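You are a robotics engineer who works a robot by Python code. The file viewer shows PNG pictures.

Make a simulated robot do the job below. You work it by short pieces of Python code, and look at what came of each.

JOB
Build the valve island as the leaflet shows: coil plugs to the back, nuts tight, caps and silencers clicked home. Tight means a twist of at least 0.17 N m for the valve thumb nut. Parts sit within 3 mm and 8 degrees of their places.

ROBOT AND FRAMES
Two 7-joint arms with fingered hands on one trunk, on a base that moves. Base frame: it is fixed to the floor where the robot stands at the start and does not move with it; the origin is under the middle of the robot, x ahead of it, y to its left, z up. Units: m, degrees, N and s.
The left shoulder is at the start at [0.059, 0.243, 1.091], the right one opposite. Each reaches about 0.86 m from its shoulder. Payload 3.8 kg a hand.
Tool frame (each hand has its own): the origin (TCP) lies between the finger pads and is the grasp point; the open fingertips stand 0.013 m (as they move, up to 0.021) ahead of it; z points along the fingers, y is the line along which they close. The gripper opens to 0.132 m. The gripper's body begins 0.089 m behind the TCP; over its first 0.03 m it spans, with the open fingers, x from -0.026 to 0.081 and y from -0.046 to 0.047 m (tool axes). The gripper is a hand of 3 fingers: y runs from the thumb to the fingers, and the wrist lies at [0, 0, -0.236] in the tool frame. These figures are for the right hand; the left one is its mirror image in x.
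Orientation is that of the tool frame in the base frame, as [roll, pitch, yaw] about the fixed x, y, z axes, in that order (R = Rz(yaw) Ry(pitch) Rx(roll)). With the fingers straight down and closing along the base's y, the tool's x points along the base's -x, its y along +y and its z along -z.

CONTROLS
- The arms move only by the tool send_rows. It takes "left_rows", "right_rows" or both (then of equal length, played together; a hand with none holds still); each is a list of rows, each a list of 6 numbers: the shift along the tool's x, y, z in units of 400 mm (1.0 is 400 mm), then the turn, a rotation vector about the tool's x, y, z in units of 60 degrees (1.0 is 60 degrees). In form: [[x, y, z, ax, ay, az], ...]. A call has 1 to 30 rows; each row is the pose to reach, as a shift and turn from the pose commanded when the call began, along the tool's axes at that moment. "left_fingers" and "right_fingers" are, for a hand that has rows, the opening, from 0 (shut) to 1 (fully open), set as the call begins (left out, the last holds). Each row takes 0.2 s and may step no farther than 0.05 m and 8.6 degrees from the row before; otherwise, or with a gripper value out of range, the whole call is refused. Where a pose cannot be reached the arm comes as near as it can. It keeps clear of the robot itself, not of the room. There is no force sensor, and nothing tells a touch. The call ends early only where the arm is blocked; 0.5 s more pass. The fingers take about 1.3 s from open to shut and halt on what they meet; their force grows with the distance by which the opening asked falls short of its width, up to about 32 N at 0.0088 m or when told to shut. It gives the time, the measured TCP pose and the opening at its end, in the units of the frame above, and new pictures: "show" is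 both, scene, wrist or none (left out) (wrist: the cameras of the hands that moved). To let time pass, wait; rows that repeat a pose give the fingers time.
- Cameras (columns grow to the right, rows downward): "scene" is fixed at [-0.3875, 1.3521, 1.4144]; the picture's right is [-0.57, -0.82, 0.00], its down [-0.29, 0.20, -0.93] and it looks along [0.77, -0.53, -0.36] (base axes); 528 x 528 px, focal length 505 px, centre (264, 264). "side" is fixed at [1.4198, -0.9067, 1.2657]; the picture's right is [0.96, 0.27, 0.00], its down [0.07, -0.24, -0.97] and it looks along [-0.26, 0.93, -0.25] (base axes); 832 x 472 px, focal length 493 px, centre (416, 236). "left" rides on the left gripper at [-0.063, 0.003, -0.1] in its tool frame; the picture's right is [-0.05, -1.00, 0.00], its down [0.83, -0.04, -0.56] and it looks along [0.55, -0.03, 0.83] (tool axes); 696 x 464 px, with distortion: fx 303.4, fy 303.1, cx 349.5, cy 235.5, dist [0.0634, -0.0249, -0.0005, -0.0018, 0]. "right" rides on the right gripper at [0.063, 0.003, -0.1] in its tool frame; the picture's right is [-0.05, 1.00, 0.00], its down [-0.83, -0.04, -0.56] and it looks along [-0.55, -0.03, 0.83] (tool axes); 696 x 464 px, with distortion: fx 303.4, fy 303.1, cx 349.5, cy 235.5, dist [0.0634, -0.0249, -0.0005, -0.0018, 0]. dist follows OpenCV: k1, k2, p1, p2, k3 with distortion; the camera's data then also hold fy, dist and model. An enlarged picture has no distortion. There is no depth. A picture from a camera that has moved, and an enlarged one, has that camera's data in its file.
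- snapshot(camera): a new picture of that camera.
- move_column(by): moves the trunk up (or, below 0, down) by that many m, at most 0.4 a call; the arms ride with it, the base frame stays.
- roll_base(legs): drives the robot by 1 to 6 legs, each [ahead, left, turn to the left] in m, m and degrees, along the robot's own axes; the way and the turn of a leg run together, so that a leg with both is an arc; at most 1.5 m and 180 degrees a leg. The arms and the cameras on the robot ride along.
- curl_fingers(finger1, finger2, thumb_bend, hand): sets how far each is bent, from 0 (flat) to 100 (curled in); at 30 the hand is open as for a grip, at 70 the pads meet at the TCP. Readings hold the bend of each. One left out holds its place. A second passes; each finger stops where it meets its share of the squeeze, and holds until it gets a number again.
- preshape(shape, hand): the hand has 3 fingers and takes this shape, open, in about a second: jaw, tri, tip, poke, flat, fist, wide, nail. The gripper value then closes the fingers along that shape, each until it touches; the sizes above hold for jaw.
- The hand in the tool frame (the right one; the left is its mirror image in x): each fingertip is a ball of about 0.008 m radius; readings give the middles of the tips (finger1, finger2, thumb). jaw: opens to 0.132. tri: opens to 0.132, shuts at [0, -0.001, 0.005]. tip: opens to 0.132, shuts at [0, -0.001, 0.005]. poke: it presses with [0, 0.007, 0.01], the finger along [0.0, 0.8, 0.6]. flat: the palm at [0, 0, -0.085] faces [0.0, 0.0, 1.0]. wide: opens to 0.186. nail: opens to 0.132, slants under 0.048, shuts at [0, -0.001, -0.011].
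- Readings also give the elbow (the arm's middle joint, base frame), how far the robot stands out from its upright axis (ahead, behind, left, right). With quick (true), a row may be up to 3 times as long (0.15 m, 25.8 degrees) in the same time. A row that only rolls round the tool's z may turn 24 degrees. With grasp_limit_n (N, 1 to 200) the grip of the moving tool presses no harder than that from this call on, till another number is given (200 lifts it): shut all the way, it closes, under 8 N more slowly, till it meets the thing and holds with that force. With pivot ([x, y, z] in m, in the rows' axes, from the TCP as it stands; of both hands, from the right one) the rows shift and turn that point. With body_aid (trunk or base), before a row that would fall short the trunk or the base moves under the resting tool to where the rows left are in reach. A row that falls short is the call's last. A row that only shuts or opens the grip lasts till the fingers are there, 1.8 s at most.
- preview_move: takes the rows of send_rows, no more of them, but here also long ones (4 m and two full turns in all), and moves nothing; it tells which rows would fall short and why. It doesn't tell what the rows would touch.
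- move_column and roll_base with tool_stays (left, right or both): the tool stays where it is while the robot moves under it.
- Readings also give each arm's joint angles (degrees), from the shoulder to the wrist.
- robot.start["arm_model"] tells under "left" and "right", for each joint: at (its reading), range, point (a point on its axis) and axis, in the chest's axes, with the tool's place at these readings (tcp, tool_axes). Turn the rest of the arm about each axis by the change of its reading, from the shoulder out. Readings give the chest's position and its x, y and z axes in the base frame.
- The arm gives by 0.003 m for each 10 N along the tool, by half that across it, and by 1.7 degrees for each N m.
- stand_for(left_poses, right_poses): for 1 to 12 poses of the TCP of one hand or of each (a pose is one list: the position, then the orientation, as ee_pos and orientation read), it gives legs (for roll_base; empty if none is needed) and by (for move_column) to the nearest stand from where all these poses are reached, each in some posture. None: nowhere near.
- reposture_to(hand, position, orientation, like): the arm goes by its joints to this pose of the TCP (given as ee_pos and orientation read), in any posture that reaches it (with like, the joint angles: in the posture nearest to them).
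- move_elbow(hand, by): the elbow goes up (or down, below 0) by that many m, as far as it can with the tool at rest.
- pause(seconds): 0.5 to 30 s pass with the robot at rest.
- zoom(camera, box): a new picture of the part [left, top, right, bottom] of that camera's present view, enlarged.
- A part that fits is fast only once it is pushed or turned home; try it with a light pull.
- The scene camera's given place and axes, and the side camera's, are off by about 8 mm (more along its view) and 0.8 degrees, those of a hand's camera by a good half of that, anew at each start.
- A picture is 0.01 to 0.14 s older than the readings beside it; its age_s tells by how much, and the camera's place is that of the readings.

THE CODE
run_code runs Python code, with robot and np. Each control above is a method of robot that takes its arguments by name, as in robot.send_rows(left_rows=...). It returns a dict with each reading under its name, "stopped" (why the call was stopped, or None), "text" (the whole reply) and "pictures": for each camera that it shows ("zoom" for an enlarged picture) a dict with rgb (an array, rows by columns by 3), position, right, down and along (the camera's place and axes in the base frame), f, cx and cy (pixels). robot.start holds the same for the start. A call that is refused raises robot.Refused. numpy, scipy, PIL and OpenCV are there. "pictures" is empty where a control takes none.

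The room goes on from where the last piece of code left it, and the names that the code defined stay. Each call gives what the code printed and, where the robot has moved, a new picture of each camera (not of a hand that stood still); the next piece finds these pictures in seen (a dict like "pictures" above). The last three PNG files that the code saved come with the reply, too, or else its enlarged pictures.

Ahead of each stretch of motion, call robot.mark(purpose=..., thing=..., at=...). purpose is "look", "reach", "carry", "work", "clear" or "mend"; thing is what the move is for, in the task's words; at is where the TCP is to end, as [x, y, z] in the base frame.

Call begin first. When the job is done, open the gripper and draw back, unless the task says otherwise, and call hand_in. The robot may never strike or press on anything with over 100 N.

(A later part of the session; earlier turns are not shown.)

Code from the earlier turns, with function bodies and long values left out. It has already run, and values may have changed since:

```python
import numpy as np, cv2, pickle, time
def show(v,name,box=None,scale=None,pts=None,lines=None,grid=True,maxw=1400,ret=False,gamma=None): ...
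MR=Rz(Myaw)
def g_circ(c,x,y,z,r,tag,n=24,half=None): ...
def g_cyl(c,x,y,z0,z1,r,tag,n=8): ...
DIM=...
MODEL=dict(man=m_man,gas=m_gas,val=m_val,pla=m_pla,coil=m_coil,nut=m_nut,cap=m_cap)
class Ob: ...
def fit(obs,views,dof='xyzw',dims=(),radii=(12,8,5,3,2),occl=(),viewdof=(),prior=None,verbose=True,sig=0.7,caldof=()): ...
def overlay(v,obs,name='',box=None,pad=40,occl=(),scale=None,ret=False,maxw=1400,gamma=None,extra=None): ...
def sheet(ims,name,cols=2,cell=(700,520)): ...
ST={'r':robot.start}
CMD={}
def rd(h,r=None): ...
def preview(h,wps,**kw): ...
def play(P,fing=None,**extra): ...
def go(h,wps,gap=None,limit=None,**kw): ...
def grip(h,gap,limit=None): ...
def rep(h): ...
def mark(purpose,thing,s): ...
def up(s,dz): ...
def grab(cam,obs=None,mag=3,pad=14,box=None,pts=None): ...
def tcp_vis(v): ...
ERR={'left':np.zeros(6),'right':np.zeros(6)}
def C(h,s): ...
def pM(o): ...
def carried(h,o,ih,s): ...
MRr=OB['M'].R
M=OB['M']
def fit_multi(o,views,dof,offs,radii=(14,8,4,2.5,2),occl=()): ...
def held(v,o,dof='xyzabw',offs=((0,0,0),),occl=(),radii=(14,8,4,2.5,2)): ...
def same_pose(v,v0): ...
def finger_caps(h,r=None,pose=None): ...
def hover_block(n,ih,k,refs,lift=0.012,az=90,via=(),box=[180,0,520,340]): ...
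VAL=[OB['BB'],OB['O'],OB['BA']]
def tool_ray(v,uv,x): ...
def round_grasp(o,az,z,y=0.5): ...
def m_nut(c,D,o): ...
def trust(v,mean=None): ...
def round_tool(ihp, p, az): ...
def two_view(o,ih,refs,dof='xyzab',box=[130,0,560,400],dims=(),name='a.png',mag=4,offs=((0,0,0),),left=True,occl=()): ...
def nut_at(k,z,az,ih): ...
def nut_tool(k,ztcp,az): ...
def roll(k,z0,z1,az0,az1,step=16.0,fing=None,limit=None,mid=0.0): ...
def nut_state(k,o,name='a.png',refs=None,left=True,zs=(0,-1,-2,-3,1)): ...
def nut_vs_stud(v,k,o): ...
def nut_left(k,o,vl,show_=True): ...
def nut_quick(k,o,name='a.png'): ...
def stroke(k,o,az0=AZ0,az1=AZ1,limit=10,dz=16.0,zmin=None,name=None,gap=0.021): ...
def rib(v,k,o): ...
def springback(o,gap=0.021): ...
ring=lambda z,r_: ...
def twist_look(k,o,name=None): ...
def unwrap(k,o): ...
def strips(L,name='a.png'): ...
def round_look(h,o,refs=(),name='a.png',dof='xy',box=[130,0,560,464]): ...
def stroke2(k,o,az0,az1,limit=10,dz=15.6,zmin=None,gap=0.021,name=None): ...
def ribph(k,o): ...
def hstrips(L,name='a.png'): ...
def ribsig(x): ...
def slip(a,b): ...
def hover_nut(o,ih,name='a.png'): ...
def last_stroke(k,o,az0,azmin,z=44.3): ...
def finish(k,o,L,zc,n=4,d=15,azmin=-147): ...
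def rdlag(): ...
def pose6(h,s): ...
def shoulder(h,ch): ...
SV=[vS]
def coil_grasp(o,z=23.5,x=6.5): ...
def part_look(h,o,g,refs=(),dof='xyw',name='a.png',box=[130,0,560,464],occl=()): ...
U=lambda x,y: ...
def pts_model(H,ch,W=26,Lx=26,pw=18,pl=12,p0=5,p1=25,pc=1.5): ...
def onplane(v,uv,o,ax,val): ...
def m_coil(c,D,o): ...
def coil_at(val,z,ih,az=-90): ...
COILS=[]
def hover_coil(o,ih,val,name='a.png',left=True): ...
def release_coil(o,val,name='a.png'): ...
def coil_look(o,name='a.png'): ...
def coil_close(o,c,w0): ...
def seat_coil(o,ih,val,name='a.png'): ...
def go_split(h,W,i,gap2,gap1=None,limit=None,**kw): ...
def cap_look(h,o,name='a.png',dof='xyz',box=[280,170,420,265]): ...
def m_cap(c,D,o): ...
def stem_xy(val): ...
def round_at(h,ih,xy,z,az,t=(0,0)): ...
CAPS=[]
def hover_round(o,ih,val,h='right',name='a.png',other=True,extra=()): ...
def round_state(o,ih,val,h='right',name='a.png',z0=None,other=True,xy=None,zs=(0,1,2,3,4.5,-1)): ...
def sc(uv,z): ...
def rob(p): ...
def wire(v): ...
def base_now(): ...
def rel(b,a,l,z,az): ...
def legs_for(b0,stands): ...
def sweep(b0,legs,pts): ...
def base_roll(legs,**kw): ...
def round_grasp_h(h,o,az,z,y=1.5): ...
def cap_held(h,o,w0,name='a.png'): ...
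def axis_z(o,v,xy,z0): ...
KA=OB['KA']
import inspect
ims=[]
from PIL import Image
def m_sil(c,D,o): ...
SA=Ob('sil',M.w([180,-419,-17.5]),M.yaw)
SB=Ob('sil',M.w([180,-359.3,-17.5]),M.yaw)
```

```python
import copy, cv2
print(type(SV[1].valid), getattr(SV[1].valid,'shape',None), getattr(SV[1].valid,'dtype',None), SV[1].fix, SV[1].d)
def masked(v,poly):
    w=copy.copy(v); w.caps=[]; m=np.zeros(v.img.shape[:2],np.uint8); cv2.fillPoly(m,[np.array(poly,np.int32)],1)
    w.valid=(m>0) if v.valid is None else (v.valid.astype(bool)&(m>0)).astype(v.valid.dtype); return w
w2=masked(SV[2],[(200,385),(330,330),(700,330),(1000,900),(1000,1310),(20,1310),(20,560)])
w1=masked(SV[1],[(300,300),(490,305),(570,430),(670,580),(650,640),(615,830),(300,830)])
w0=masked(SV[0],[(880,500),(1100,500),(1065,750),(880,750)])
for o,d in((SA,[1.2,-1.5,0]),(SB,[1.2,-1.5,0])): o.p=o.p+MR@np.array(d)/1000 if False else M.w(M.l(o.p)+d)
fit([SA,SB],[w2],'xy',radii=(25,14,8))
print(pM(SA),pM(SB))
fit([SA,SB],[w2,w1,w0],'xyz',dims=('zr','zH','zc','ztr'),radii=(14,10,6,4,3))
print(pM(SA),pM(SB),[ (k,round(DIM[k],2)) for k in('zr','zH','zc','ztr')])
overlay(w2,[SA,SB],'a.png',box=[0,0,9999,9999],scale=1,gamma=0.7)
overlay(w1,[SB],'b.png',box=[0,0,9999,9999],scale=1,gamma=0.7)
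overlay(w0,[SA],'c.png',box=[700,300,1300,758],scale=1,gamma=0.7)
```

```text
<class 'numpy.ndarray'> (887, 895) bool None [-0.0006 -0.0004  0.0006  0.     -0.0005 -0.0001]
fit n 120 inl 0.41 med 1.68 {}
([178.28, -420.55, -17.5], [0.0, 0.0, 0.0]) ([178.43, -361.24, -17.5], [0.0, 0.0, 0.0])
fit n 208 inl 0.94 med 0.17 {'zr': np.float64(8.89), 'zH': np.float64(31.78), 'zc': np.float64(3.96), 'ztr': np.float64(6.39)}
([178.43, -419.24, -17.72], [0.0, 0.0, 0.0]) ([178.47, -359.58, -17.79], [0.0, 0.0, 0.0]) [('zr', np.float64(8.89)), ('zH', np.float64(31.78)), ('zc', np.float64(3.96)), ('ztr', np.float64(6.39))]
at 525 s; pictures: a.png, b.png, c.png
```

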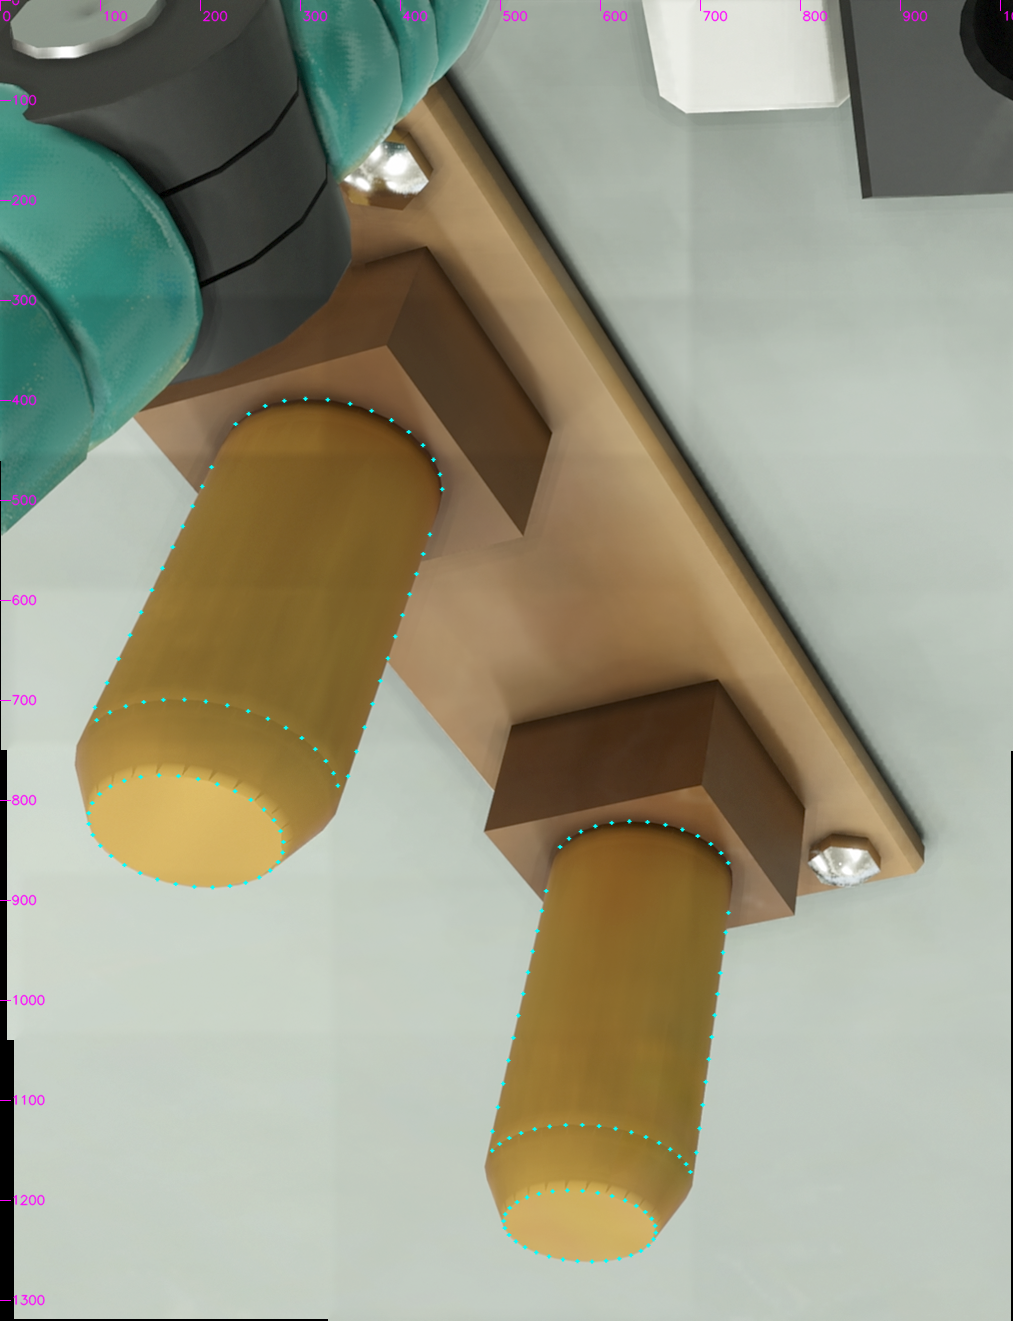

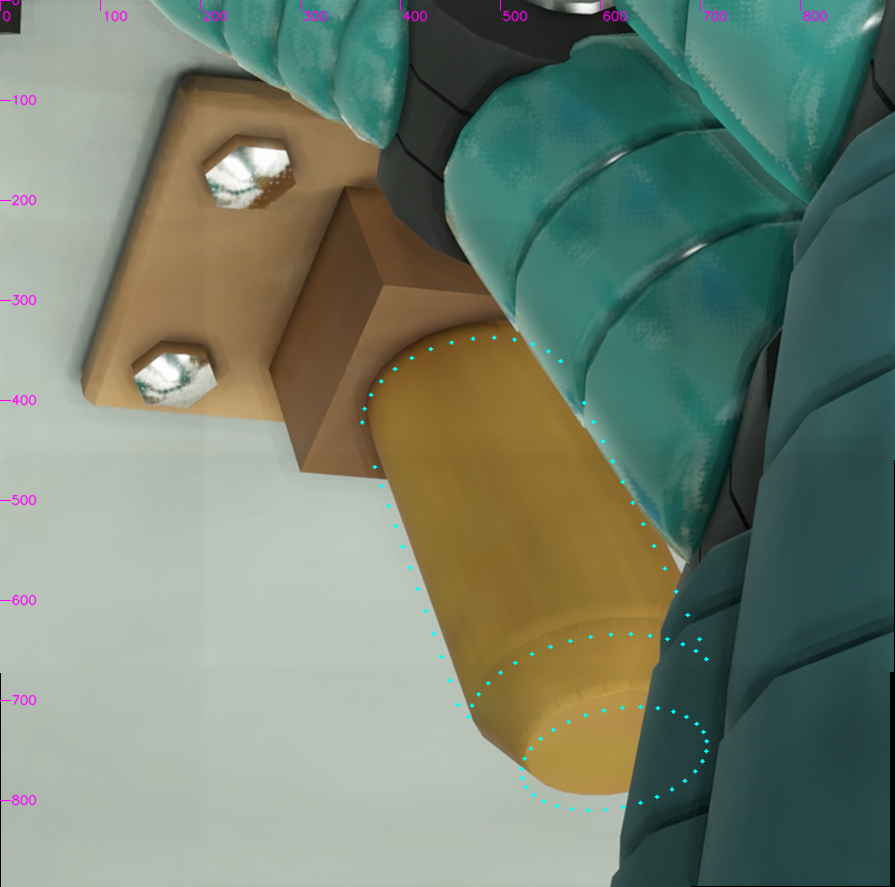

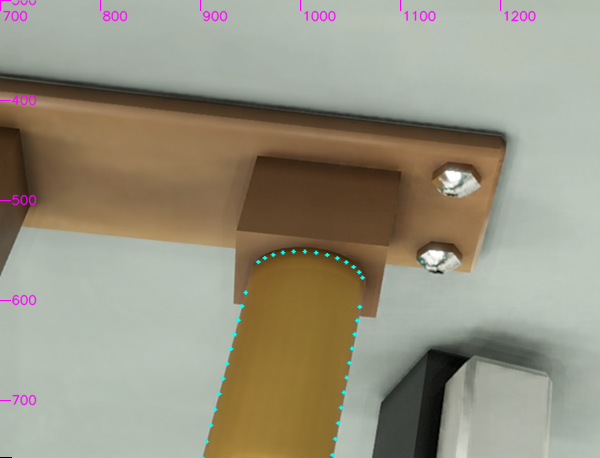

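```python
DIM.update(zr=8.95,zH=32.0,zc=4.0,ztr=6.43)
fit([SA,SB],[w2,w1,w0],'xyz',radii=(14,10,6,4,3)); print(pM(SA),pM(SB))
h='right'
Pt,Rt=rd(h)[:2] if len(rd(h))>=2 else (None,None)
print(type(rd(h)), [np.shape(x) for x in rd(h)])
for c in finger_caps(h): print([np.round(M.l(x),1) if np.size(x)==3 else x for x in c])
print('cam right',np.round(M.l(grab('right',box=[300,200,340,240],mag=2).pose()[0])),' cam left',np.round(M.l(ST['vl'].pose()[0])))
print({k:(np.round(j['range']),j['at']) for k,j in enumerate(robot.start['arm_model']['right']['joints'])} if 'joints' in robot.start['arm_model']['right'] else robot.start['arm_model']['right'].keys())
Image.fromarray(SV[0].img[:50,:50]).save('a.png')
```

```text
fit n 202 inl 0.88 med 0.23 {}
([179.07, -418.59, -18.46], [0.0, 0.0, 0.0]) ([178.91, -358.85, -18.35], [0.0, 0.0, 0.0])
<class 'tuple'> [(3,), (3, 3)]
[array([ 19.1, -83.6,  69.2]), array([  8.2, -85.1,  87.3]), 0.0085]
[array([  8.2, -85.1,  87.3]), array([ -1.3, -86.4, 114. ]), 0.0115]
[array([ -1.3, -86.4, 114. ]), array([  3.4, -85.7, 162. ]), 0.014]
[array([ 17.9, -60.1,  68.7]), array([  6.8, -61.6,  86.7]), 0.0085]
[array([  6.8, -61.6,  86.7]), array([ -3.4, -63. , 114. ]), 0.0115]
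[array([ -3.4, -63. , 114. ]), array([  0.1, -62.4, 162. ]), 0.014]
[array([ 41.9, -68.6,  70. ]), array([ 48.6, -67.6,  88. ]), 0.0085]
[array([ 48.6, -67.6,  88. ]), array([ 62.2, -65.7, 113.8]), 0.0115]
[array([ 62.2, -65.7, 113.8]), array([ 57.2, -66.3, 161.8]), 0.014]
cam right [  31. -131.  173.]  cam left [-133.  387.  165.]
dict_keys(['at', 'range', 'point', 'axis', 'slides', 'tcp', 'tool_axes'])
at 525 s; pictures: a.png
```

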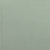

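```python
h='right'
print(robot.start['arm_model']['right']['range'])
ZG=24.0
sg=round_grasp_h(h,SB,-90,ZG); print(np.round(M.l(sg[:3]),1),sg[3:])
s0=CMD[h].copy()
W=[up(s0,0.035), up(sg,0.06), C(h,sg)]
W[1]=up(C(h,sg),0.065)
r=preview(h,W,blend=[0.02,0.035]); print(r['text'][:600])
if 'every row' in r['text']:
    mark('clear','cap',up(s0,0.035)); grip(h,0.031)
    KA.p=M.w([27.55,-72.1,59.2]); 
    if KA not in CAPS: CAPS.append(KA)
    VAL[2].o['cap']=True; COILS[0].o['cap']=True
    mark('reach','silencer',sg)
    go(h,W,blend=[0.02,0.035],v=[0.025,0.045,0.018]); rep(h)
    w0_,c_,d_=cap_look(h,SB,box=[270,150,430,290])
```

```text
[[-66.0, 170.0], [-23.0, 147.0], [-147.0, 147.0], [2.0, 144.0], [-164.0, 164.0], [-115.0, 115.0], [-172.0, 172.0]]
[ 180.4 -358.9    5.7] [-90.   0.   0.]
right 14 every row is in reach
right fingertips at the last pose, as now bent (base frame): [[0.766, 0.028, 0.836], [0.763, 0.052, 0.836], [0.788, 0.045, 0.837]]
every row is in reach
right fingertips at the last pose, as now bent (base frame): [[0.766, 0.028, 0.836], [0.763, 0.052, 0.836], [0.788, 0.045, 0.837]]
right t=526.6 at [ 29.1 -71.5  75.6] [-81.9  -0.1   0.1] rd-cmd [ 0.6 -1.3 -1.3] [-0.2 -0.3 -0. ] gap 0.0303 q [98, 67, -60, 112, -86, 96, 76]
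right t=530.0 at [ 179.4 -360.2    6.4] [-89.6   0.    0. ] rd-cmd [-0.5 -1.9  0.6] [ 0.1 -0.2 -0.1] gap 0.031 q [81, 87, -62, 77, -84, 82, 26]
right t=530.0 at [ 179.4 -360.2    6.4] [-89.6   0.    0. ] rd-cmd [-0.5 -1.9  0.6] [ 0.1 -0.2 -0.1] gap 0.031 q [81, 87, -62, 77, -84, 82, 26]
fit n 75 inl 0.95 med 0.55 {}
fit n 74 inl 0.97 med 0.26 {}
 z fixed [179.7, -359.61, -18.35] [ 0.47 -0.14 24.88] free [179.65, -359.87, -17.9] [ 0.73 -0.1  24.43] tips [[0.012, 0.0231, 0.0045], [-0.0126, 0.0251, 0.0048], [0.0001, -0.0243, 0.0044]]
at 530 s; pictures: scene, right, side, a.png
```

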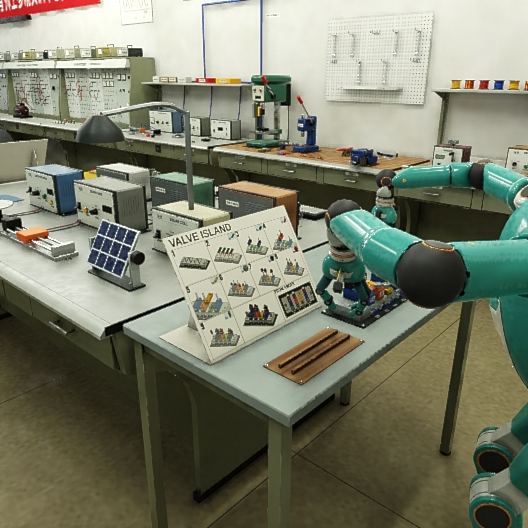

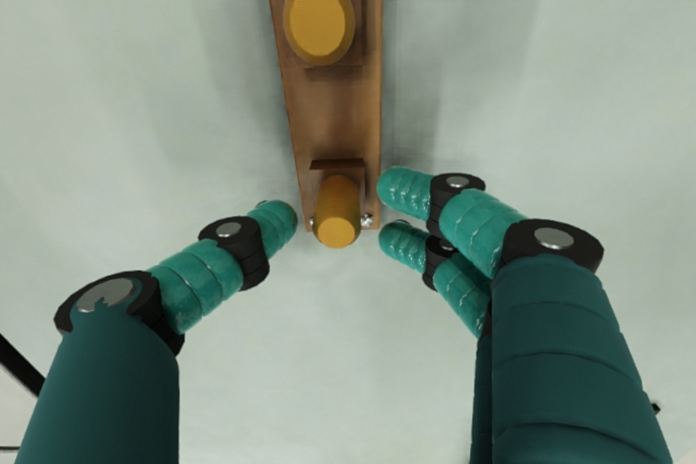

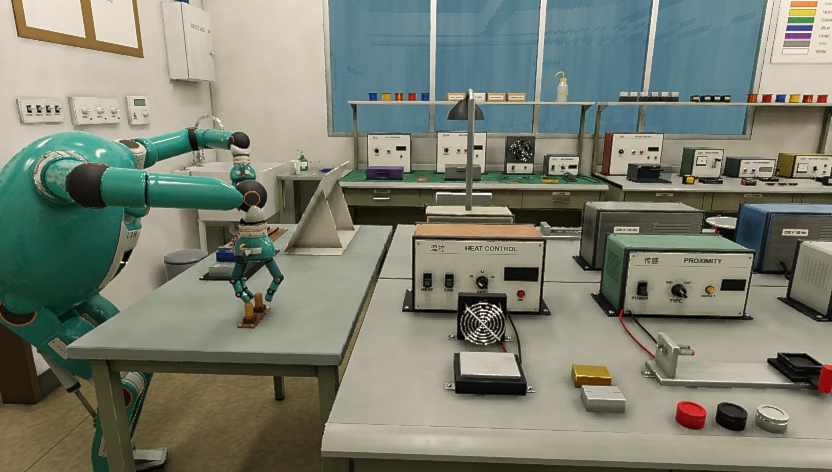

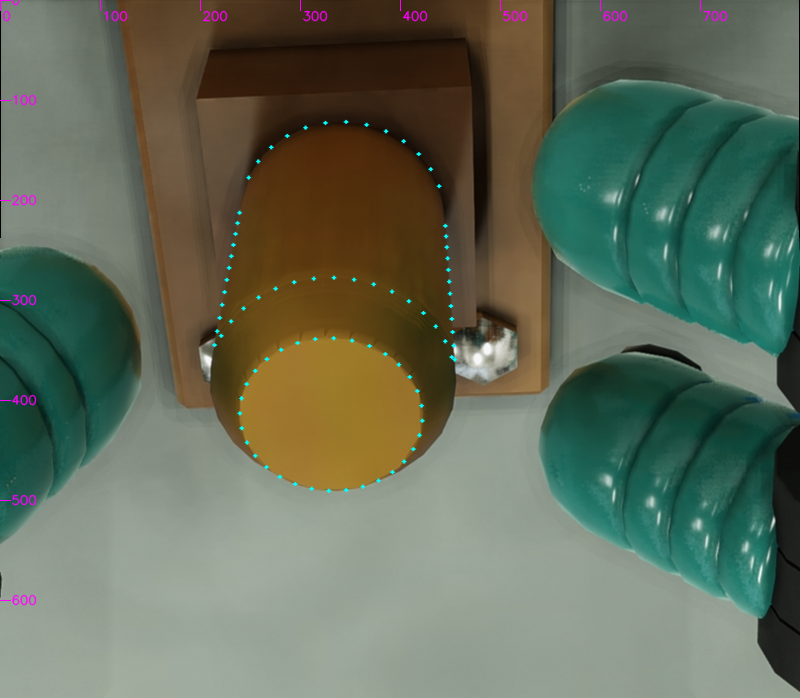

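```python
h='right'
s=CMD[h].copy(); s[:3]+=MR@np.array([1.6,-0.3,-0.4])/1000
mark('reach','silencer',s)
play({h:[s]*2},{h:0.0},grasp_limit_n=8); 
grip(h,0.0,limit=8)
SB.p=d_.p.copy()
w=grab(h,box=[270,150,430,290],mag=5); same_pose(w,w0_) if False else trust(w)
e=SB.copy(); P_,R_=tcp_vis(w)
offs=[tuple((R_@np.array([0,y,0]))@e.R) for y in(-3,-1.5,0,1.5,3)]
fit_multi(e,[w],'xy',offs,radii=(10,6,3,2)); ih=held(w,e,'xyzab',radii=(5,3,2)); print(pM(e),w.tips.tolist())
overlay(w,[e],'a.png',box=[0,0,9999,9999],scale=1,gamma=0.8)
```

```text
right t=531.6 at [ 181.8 -359.5    6.3] [-89.6   0.    0. ] rd-cmd [ 0.3 -0.9  0.9] [ 0.1 -0.2 -0.1] gap 0.0091 q [81, 86, -62, 76, -84, 82, 26]
fit n 56 inl 0.62 med 0.96
fit n 59 inl 0.93 med 0.31
 part ([180.44, -359.96, -17.54], [0.6, -0.62, -0.0]) in hand [ 0.43  0.88 24.49] [-179.35    0.62  -89.75]
 tips in part [[-10.8, -12.3, 18.5], [-9.9, 12.9, 19.4], [15.9, 0.1, 20.1]]
([180.44, -359.96, -17.54], [0.6, -0.62, -0.0]) [[0.0129, 0.0119, 0.0062], [-0.0123, 0.0109, 0.0051], [0.0006, -0.0148, 0.0042]]
at 532 s; pictures: scene, right, side, a.png
```

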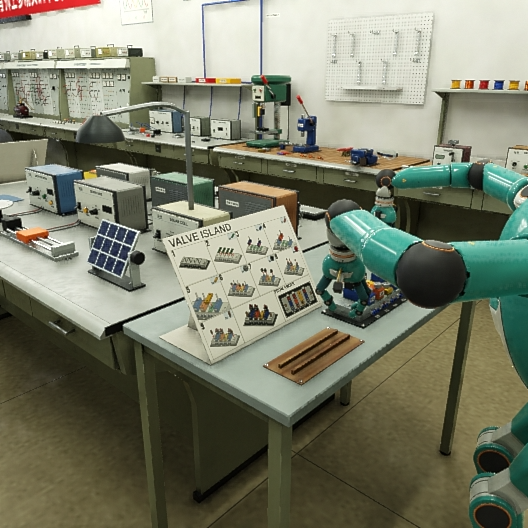

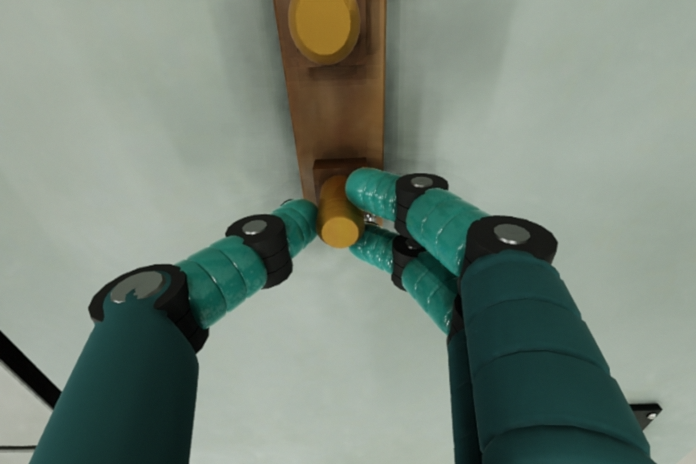

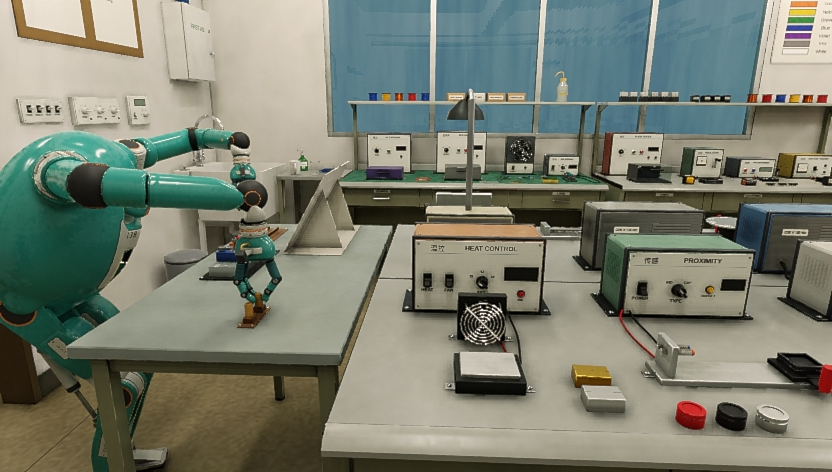

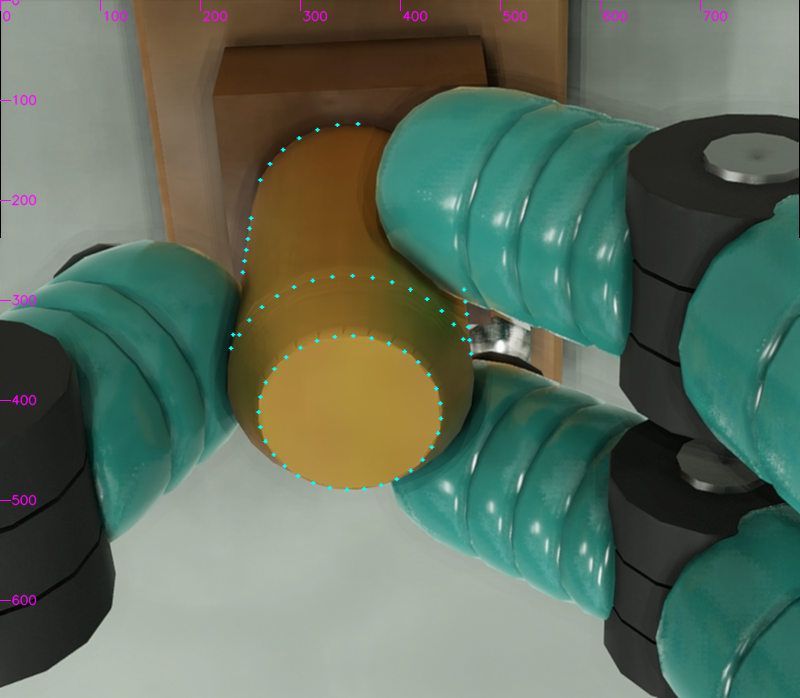

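```python
h='right'
SB.p,SB.R=e.p.copy(),e.R.copy(); ihS=ih
EX=float(DIM['exh']); 
ih_mid=(np.array([0.43,1.4,24.5])/1000,ih[1])
sh=round_at(h,ih_mid,(0,-EX),19.0,-90); s0=CMD[h].copy()
W=[up(s0,0.024),up(s0,0.055),up(sh,0.028),sh]
r=preview(h,W,blend=[0.004,0.025,0.02]); print(r['text'][:200])
if 'every row' in r['text']:
    mark('carry','silencer',sh)
    go(h,W,blend=[0.004,0.025,0.02],v=[0.010,0.025,0.042,0.014])
    v,ihS=hover_round(SB,ih_mid,None,h,other=False)
    vs=grab('side',pts=[M.w([0,-EX,-15]),M.w([0,-EX,70])],mag=6,pad=22); show(vs,'b.png',grid=False,scale=2,gamma=0.8)
```

```text
right 13 every row is in reach
right fingertips at the last pose, as now bent (base frame): [[0.538, 0.224, 0.872], [0.533, 0.247, 0.873], [0.561, 0.241, 0.874]]
every row is in reach
right fingertips at the last pose, as now bent (base frame): [[0.538, 0.224, 0.872], [0.533, 0.247, 0.873], [0.561, 0.241, 0.874]]
right t=535.0 at [   1.7 -118.2   43. ] [-89.6   0.    0. ] rd-cmd [ 1.  -1.  -0.7] [ 0.1 -0.2 -0.1] gap 0.0084 q [92, 76, -61, 123, -88, 90, 85]
fit n 587 inl 0.74 med 0.53 {}
 view shift (M, mm) [-0.08 -0.23 -1.62] rot [ 0.07 -0.07  0.07] sd [0.04 0.03 0.03]
 tcp(vis) [   0.78 -118.53   44.33] [-89.67  -0.06  -0.01] err [ 0.11 -1.36  0.63] [ 0.08 -0.22 -0.1 ]
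fit n 61 inl 0.89 med 0.22 {}
 own cam ([0.11, -118.37, 19.42], [1.91, -1.86, -0.02])
 in hand [-0.09  0.54 24.57] tips [[0.0129, 0.0119, 0.0062], [-0.0123, 0.0109, 0.0051], [0.0006, -0.0148, 0.0042]]
at 535 s; pictures: scene, right, side, a.png, b.png
```

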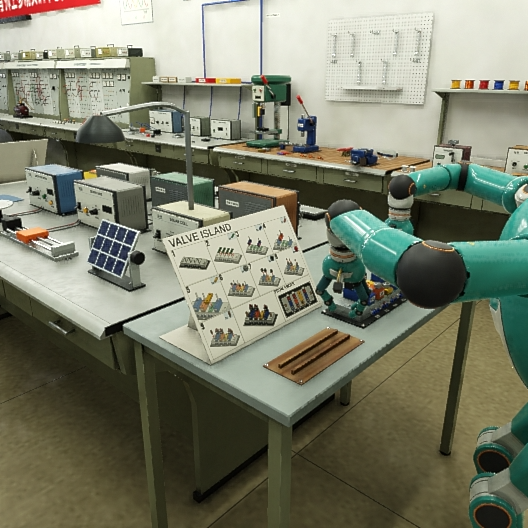

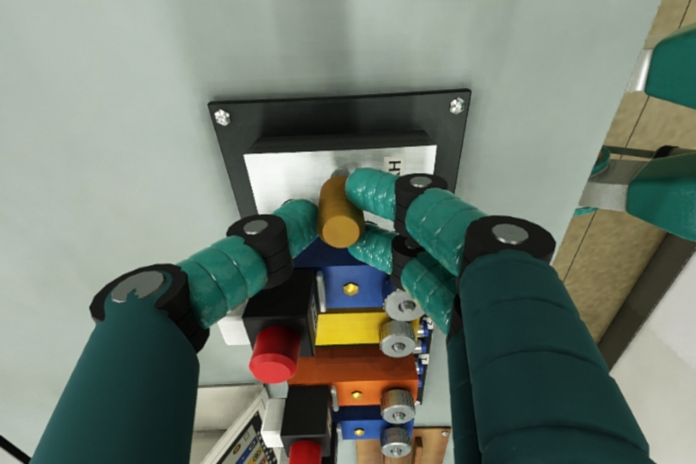

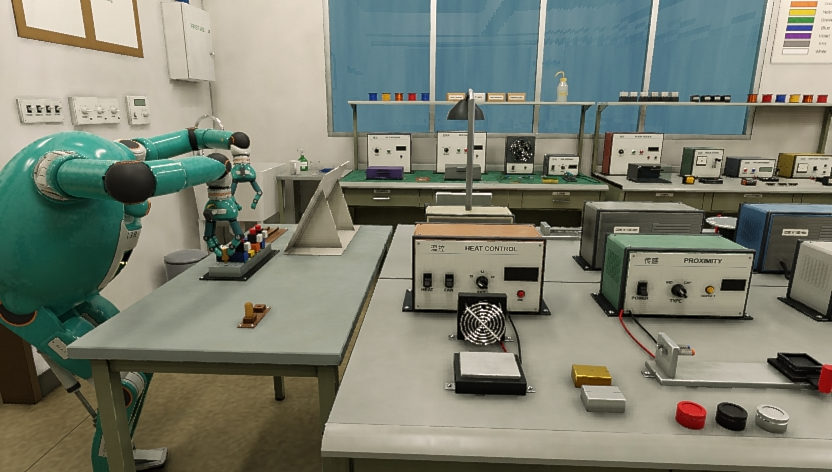

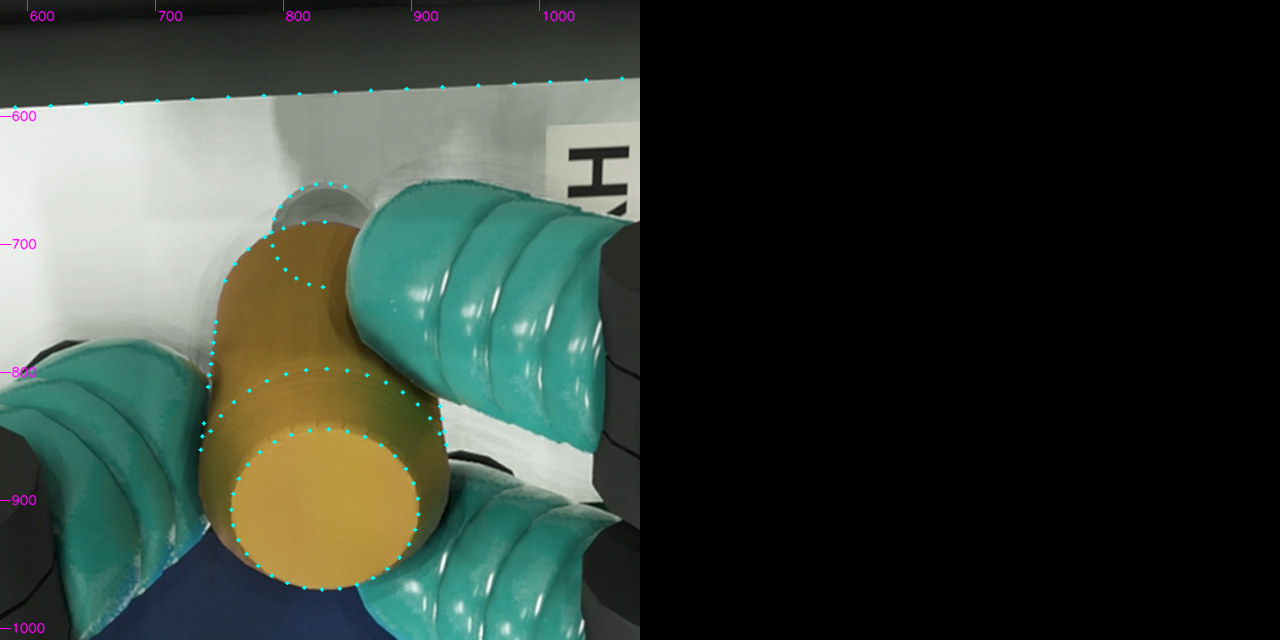

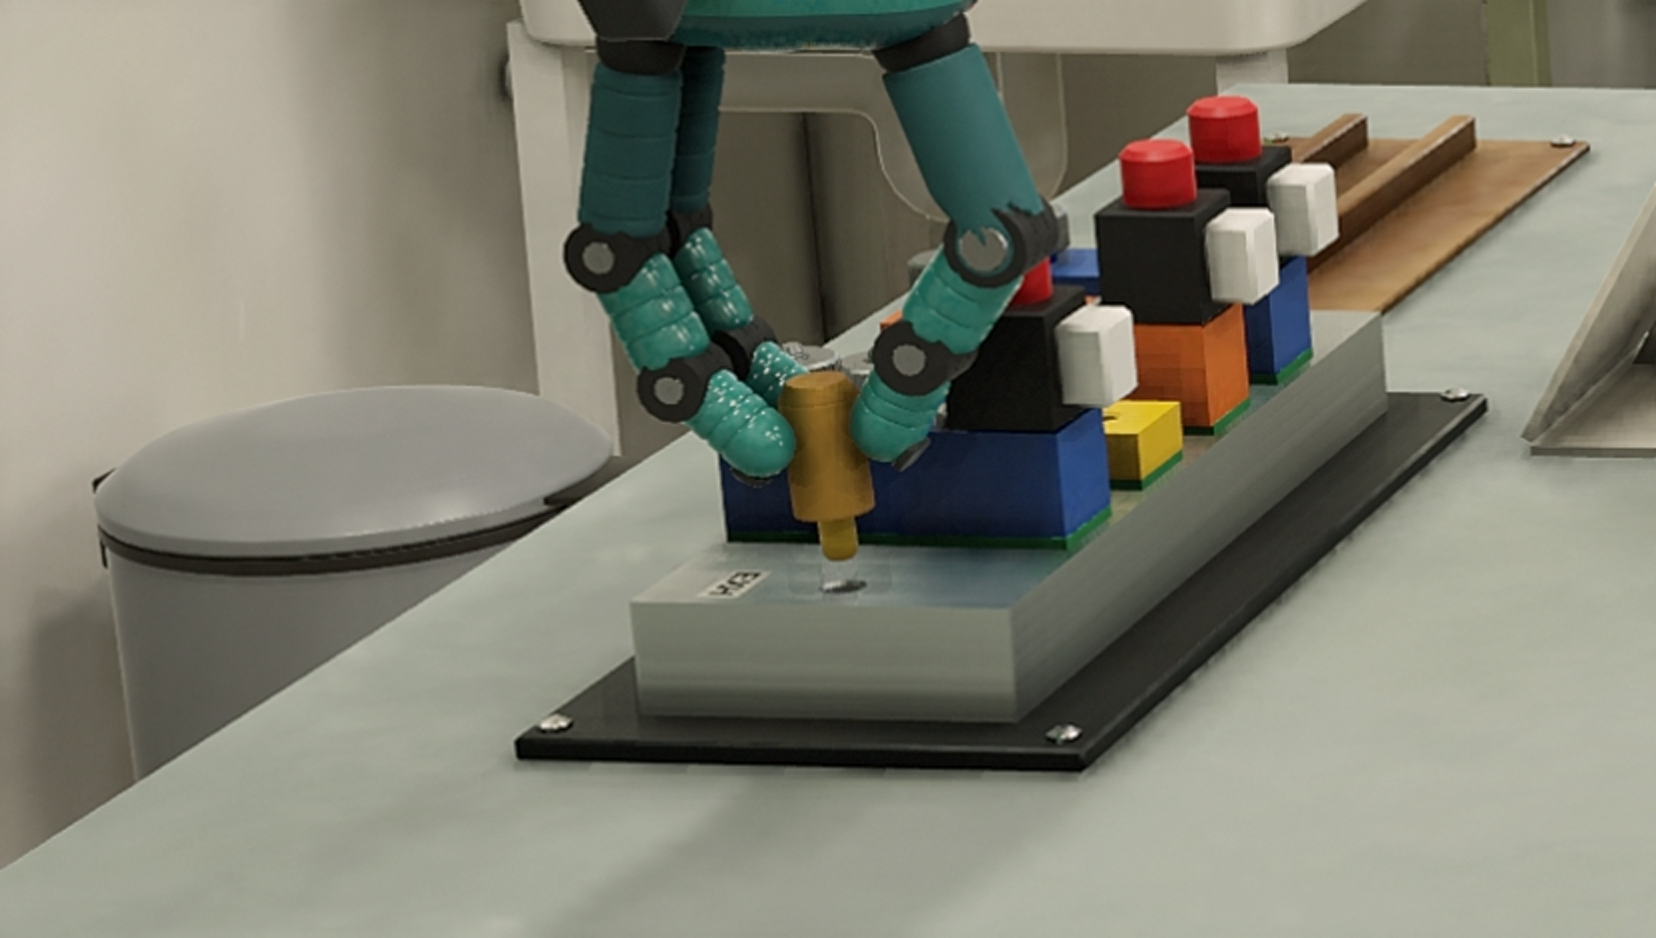

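```python
from scipy.optimize import least_squares
def upright_t(h,o,ih,az):
    def f(t):
        c=o.copy(); carried(h,c,ih,np.r_[o.p,az,t[0],t[1]]); return (MRr.T@c.R[:,2])[:2]*57.3
    return least_squares(f,[0.1,0.1]).x
h='right'
t=upright_t(h,SB,ihS,-90); print(t)
s1=round_at(h,ihS,(0,-EX),14.5,-90,t); s2=round_at(h,ihS,(0,-EX),0.5,-90,t)
c=SB.copy(); carried(h,c,ihS,s2+ERR[h]); print(pM(c), np.round(M.l(s2[:3]),1))
mark('carry','silencer',s2)
go(h,[s1,s2],blend=[0.001],v=[0.003,0.004])
v,e=round_state(SB,ihS,None,h,z0=1.5,other=False,xy=(0,-EX),zs=(0,1,2,3,4.5,-1))
vs=grab('side',pts=[M.w([0,-EX,-15]),M.w([0,-EX,60])],mag=6,pad=10); show(vs,'b.png',grid=False,scale=2,gamma=0.8)
```

```text
[-2.3329  1.3808]
([0.0, -117.91, 0.5], [0.0, -0.0, -0.32]) [   1.2 -115.8   24.4]
right t=537.0 at [   1.1 -115.3   24.6] [-90.2  -2.    1.5] rd-cmd [-0.2  0.6 -0.1] [-0.2  0.1  0. ] gap 0.0083 q [91, 73, -63, 120, -88, 91, 85]
fit n 376 inl 0.73 med 0.36 {}
 view shift (M, mm) [-0.69 -0.55 -0.38] rot [0.08 0.11 0.08] sd [0.04 0.03 0.02]
 tcp [   1.52 -116.65   25.89] err [ 0.3  -0.84  1.49] [-0.08 -0.01  0.02] rd-cmd [-0.2  0.6 -0.1]
fit n 59 inl 0.90 med 0.32
 part [0.17, -117.27, 1.3] free ([0.09, -117.4, 1.27], [-0.27, 0.18, -0.0]) in hand [-0.12  0.52 24.63] tips [[0.0129, 0.0119, 0.0062], [-0.0123, 0.0109, 0.0051], [-0.0002, -0.014, 0.0039]]
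at 537 s; pictures: scene, right, side, a.png, b.png
```

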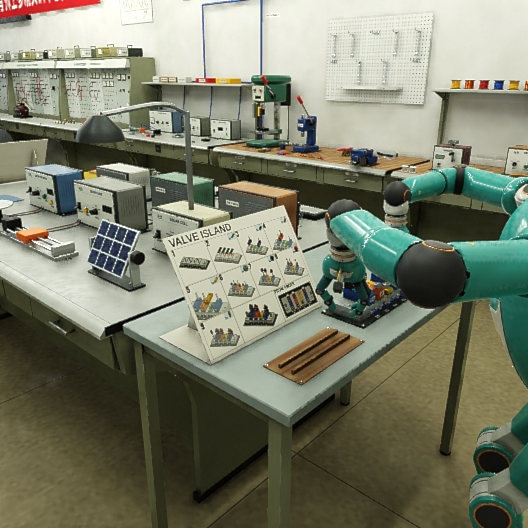

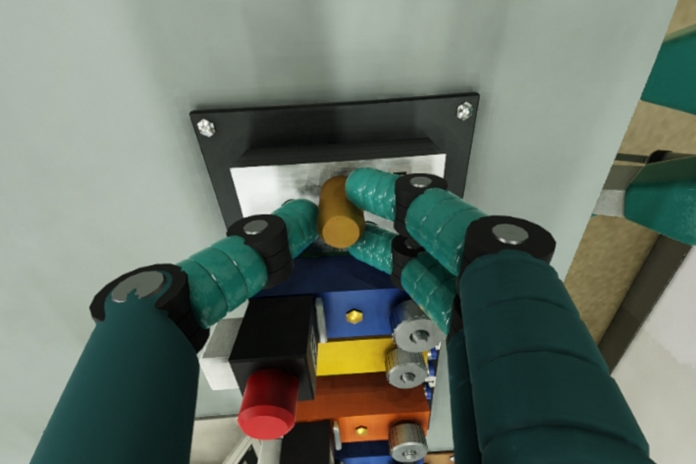

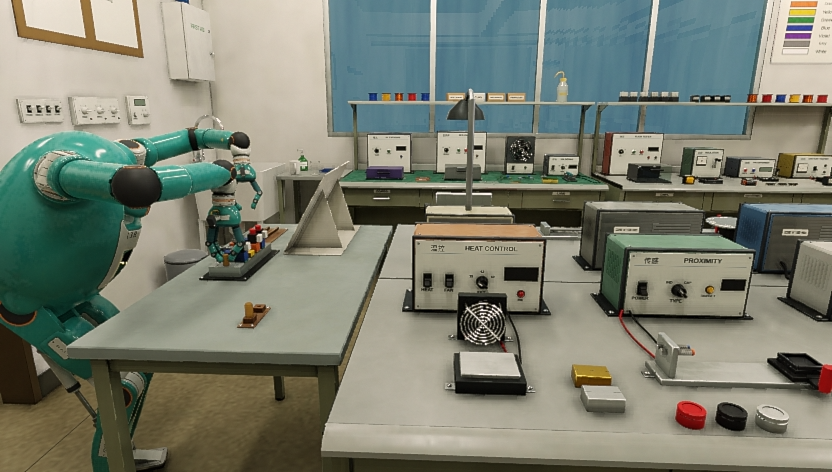

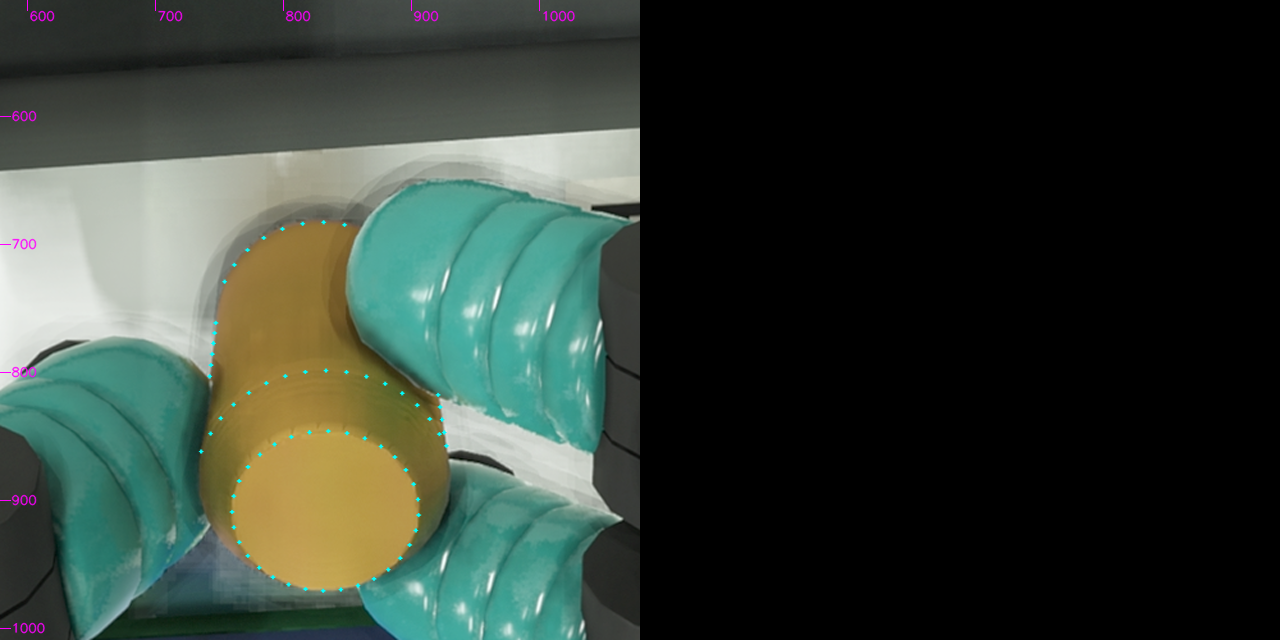

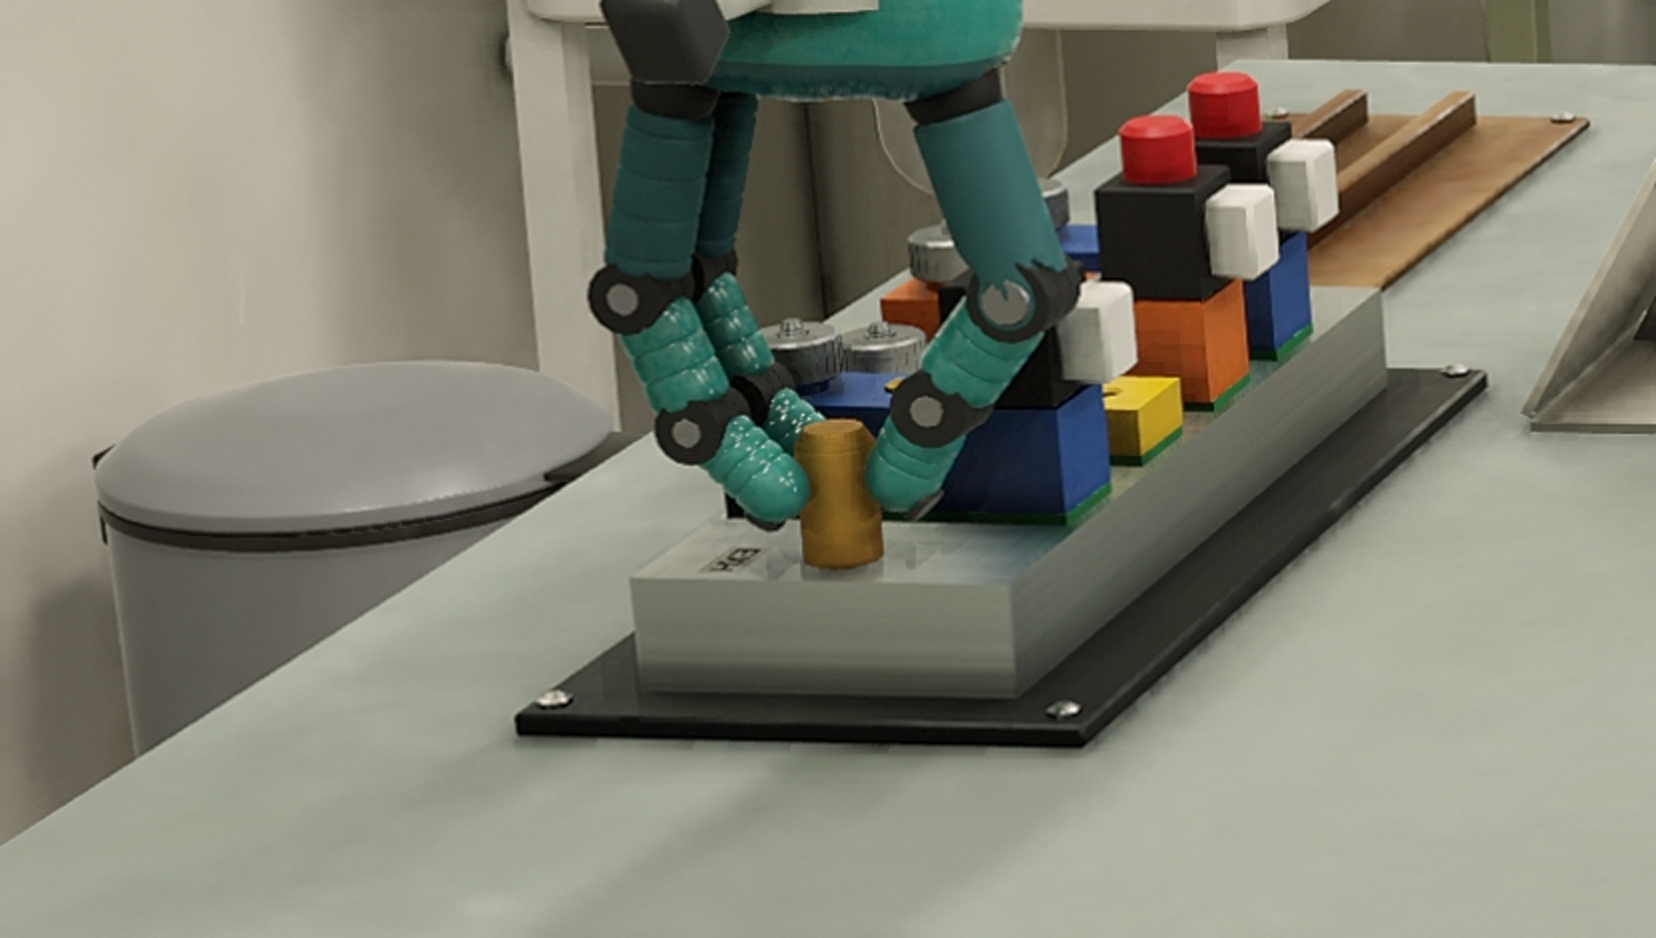

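```python
h='right'
s2=CMD[h].copy(); sp=up(s2,-0.0068); sp[:3]+=MR@np.array([0,-0.3,0])/1000
mark('work','silencer',sp)
go(h,[sp],gap=0.0,limit=20,v=[0.0016])
v,e=round_state(SB,ihS,None,h,z0=0.3,other=False,xy=(0,-EX),zs=(0,1,2,-1))
vs=grab('side',pts=[M.w([0,-EX,-15]),M.w([0,-EX,60])],mag=6,pad=10); show(vs,'b.png',grid=False,scale=2,gamma=0.8)
```

```text
right t=538.7 at [   2.  -119.1   22.3] [-90.2  -2.    1.4] rd-cmd [ 0.6 -2.9  4.4] [-0.2  0.2 -0.1] gap 0.0088 q [90, 73, -63, 120, -89, 90, 85]
fit n 353 inl 0.70 med 0.36 {}
 view shift (M, mm) [ 0.73 -0.47 -0.79] rot [0.09 0.21 0.06] sd [0.04 0.03 0.02]
 tcp [   2.12 -117.16   23.09] err [ 0.9  -1.05  5.5 ] [-0.03  0.03 -0.02] rd-cmd [ 0.6 -2.9  4.4]
fit n 48 inl 0.98 med 0.29
 part [-0.07, -117.84, -0.03] free ([-0.1, -117.87, 0.01], [-0.0, 0.06, -0.0]) in hand [-0.    1.43 23.19] tips [[0.012, 0.0104, 0.005], [-0.012, 0.0093, 0.0042], [0.0002, -0.013, 0.0032]]
at 539 s; pictures: scene, side, a.png, b.png
```

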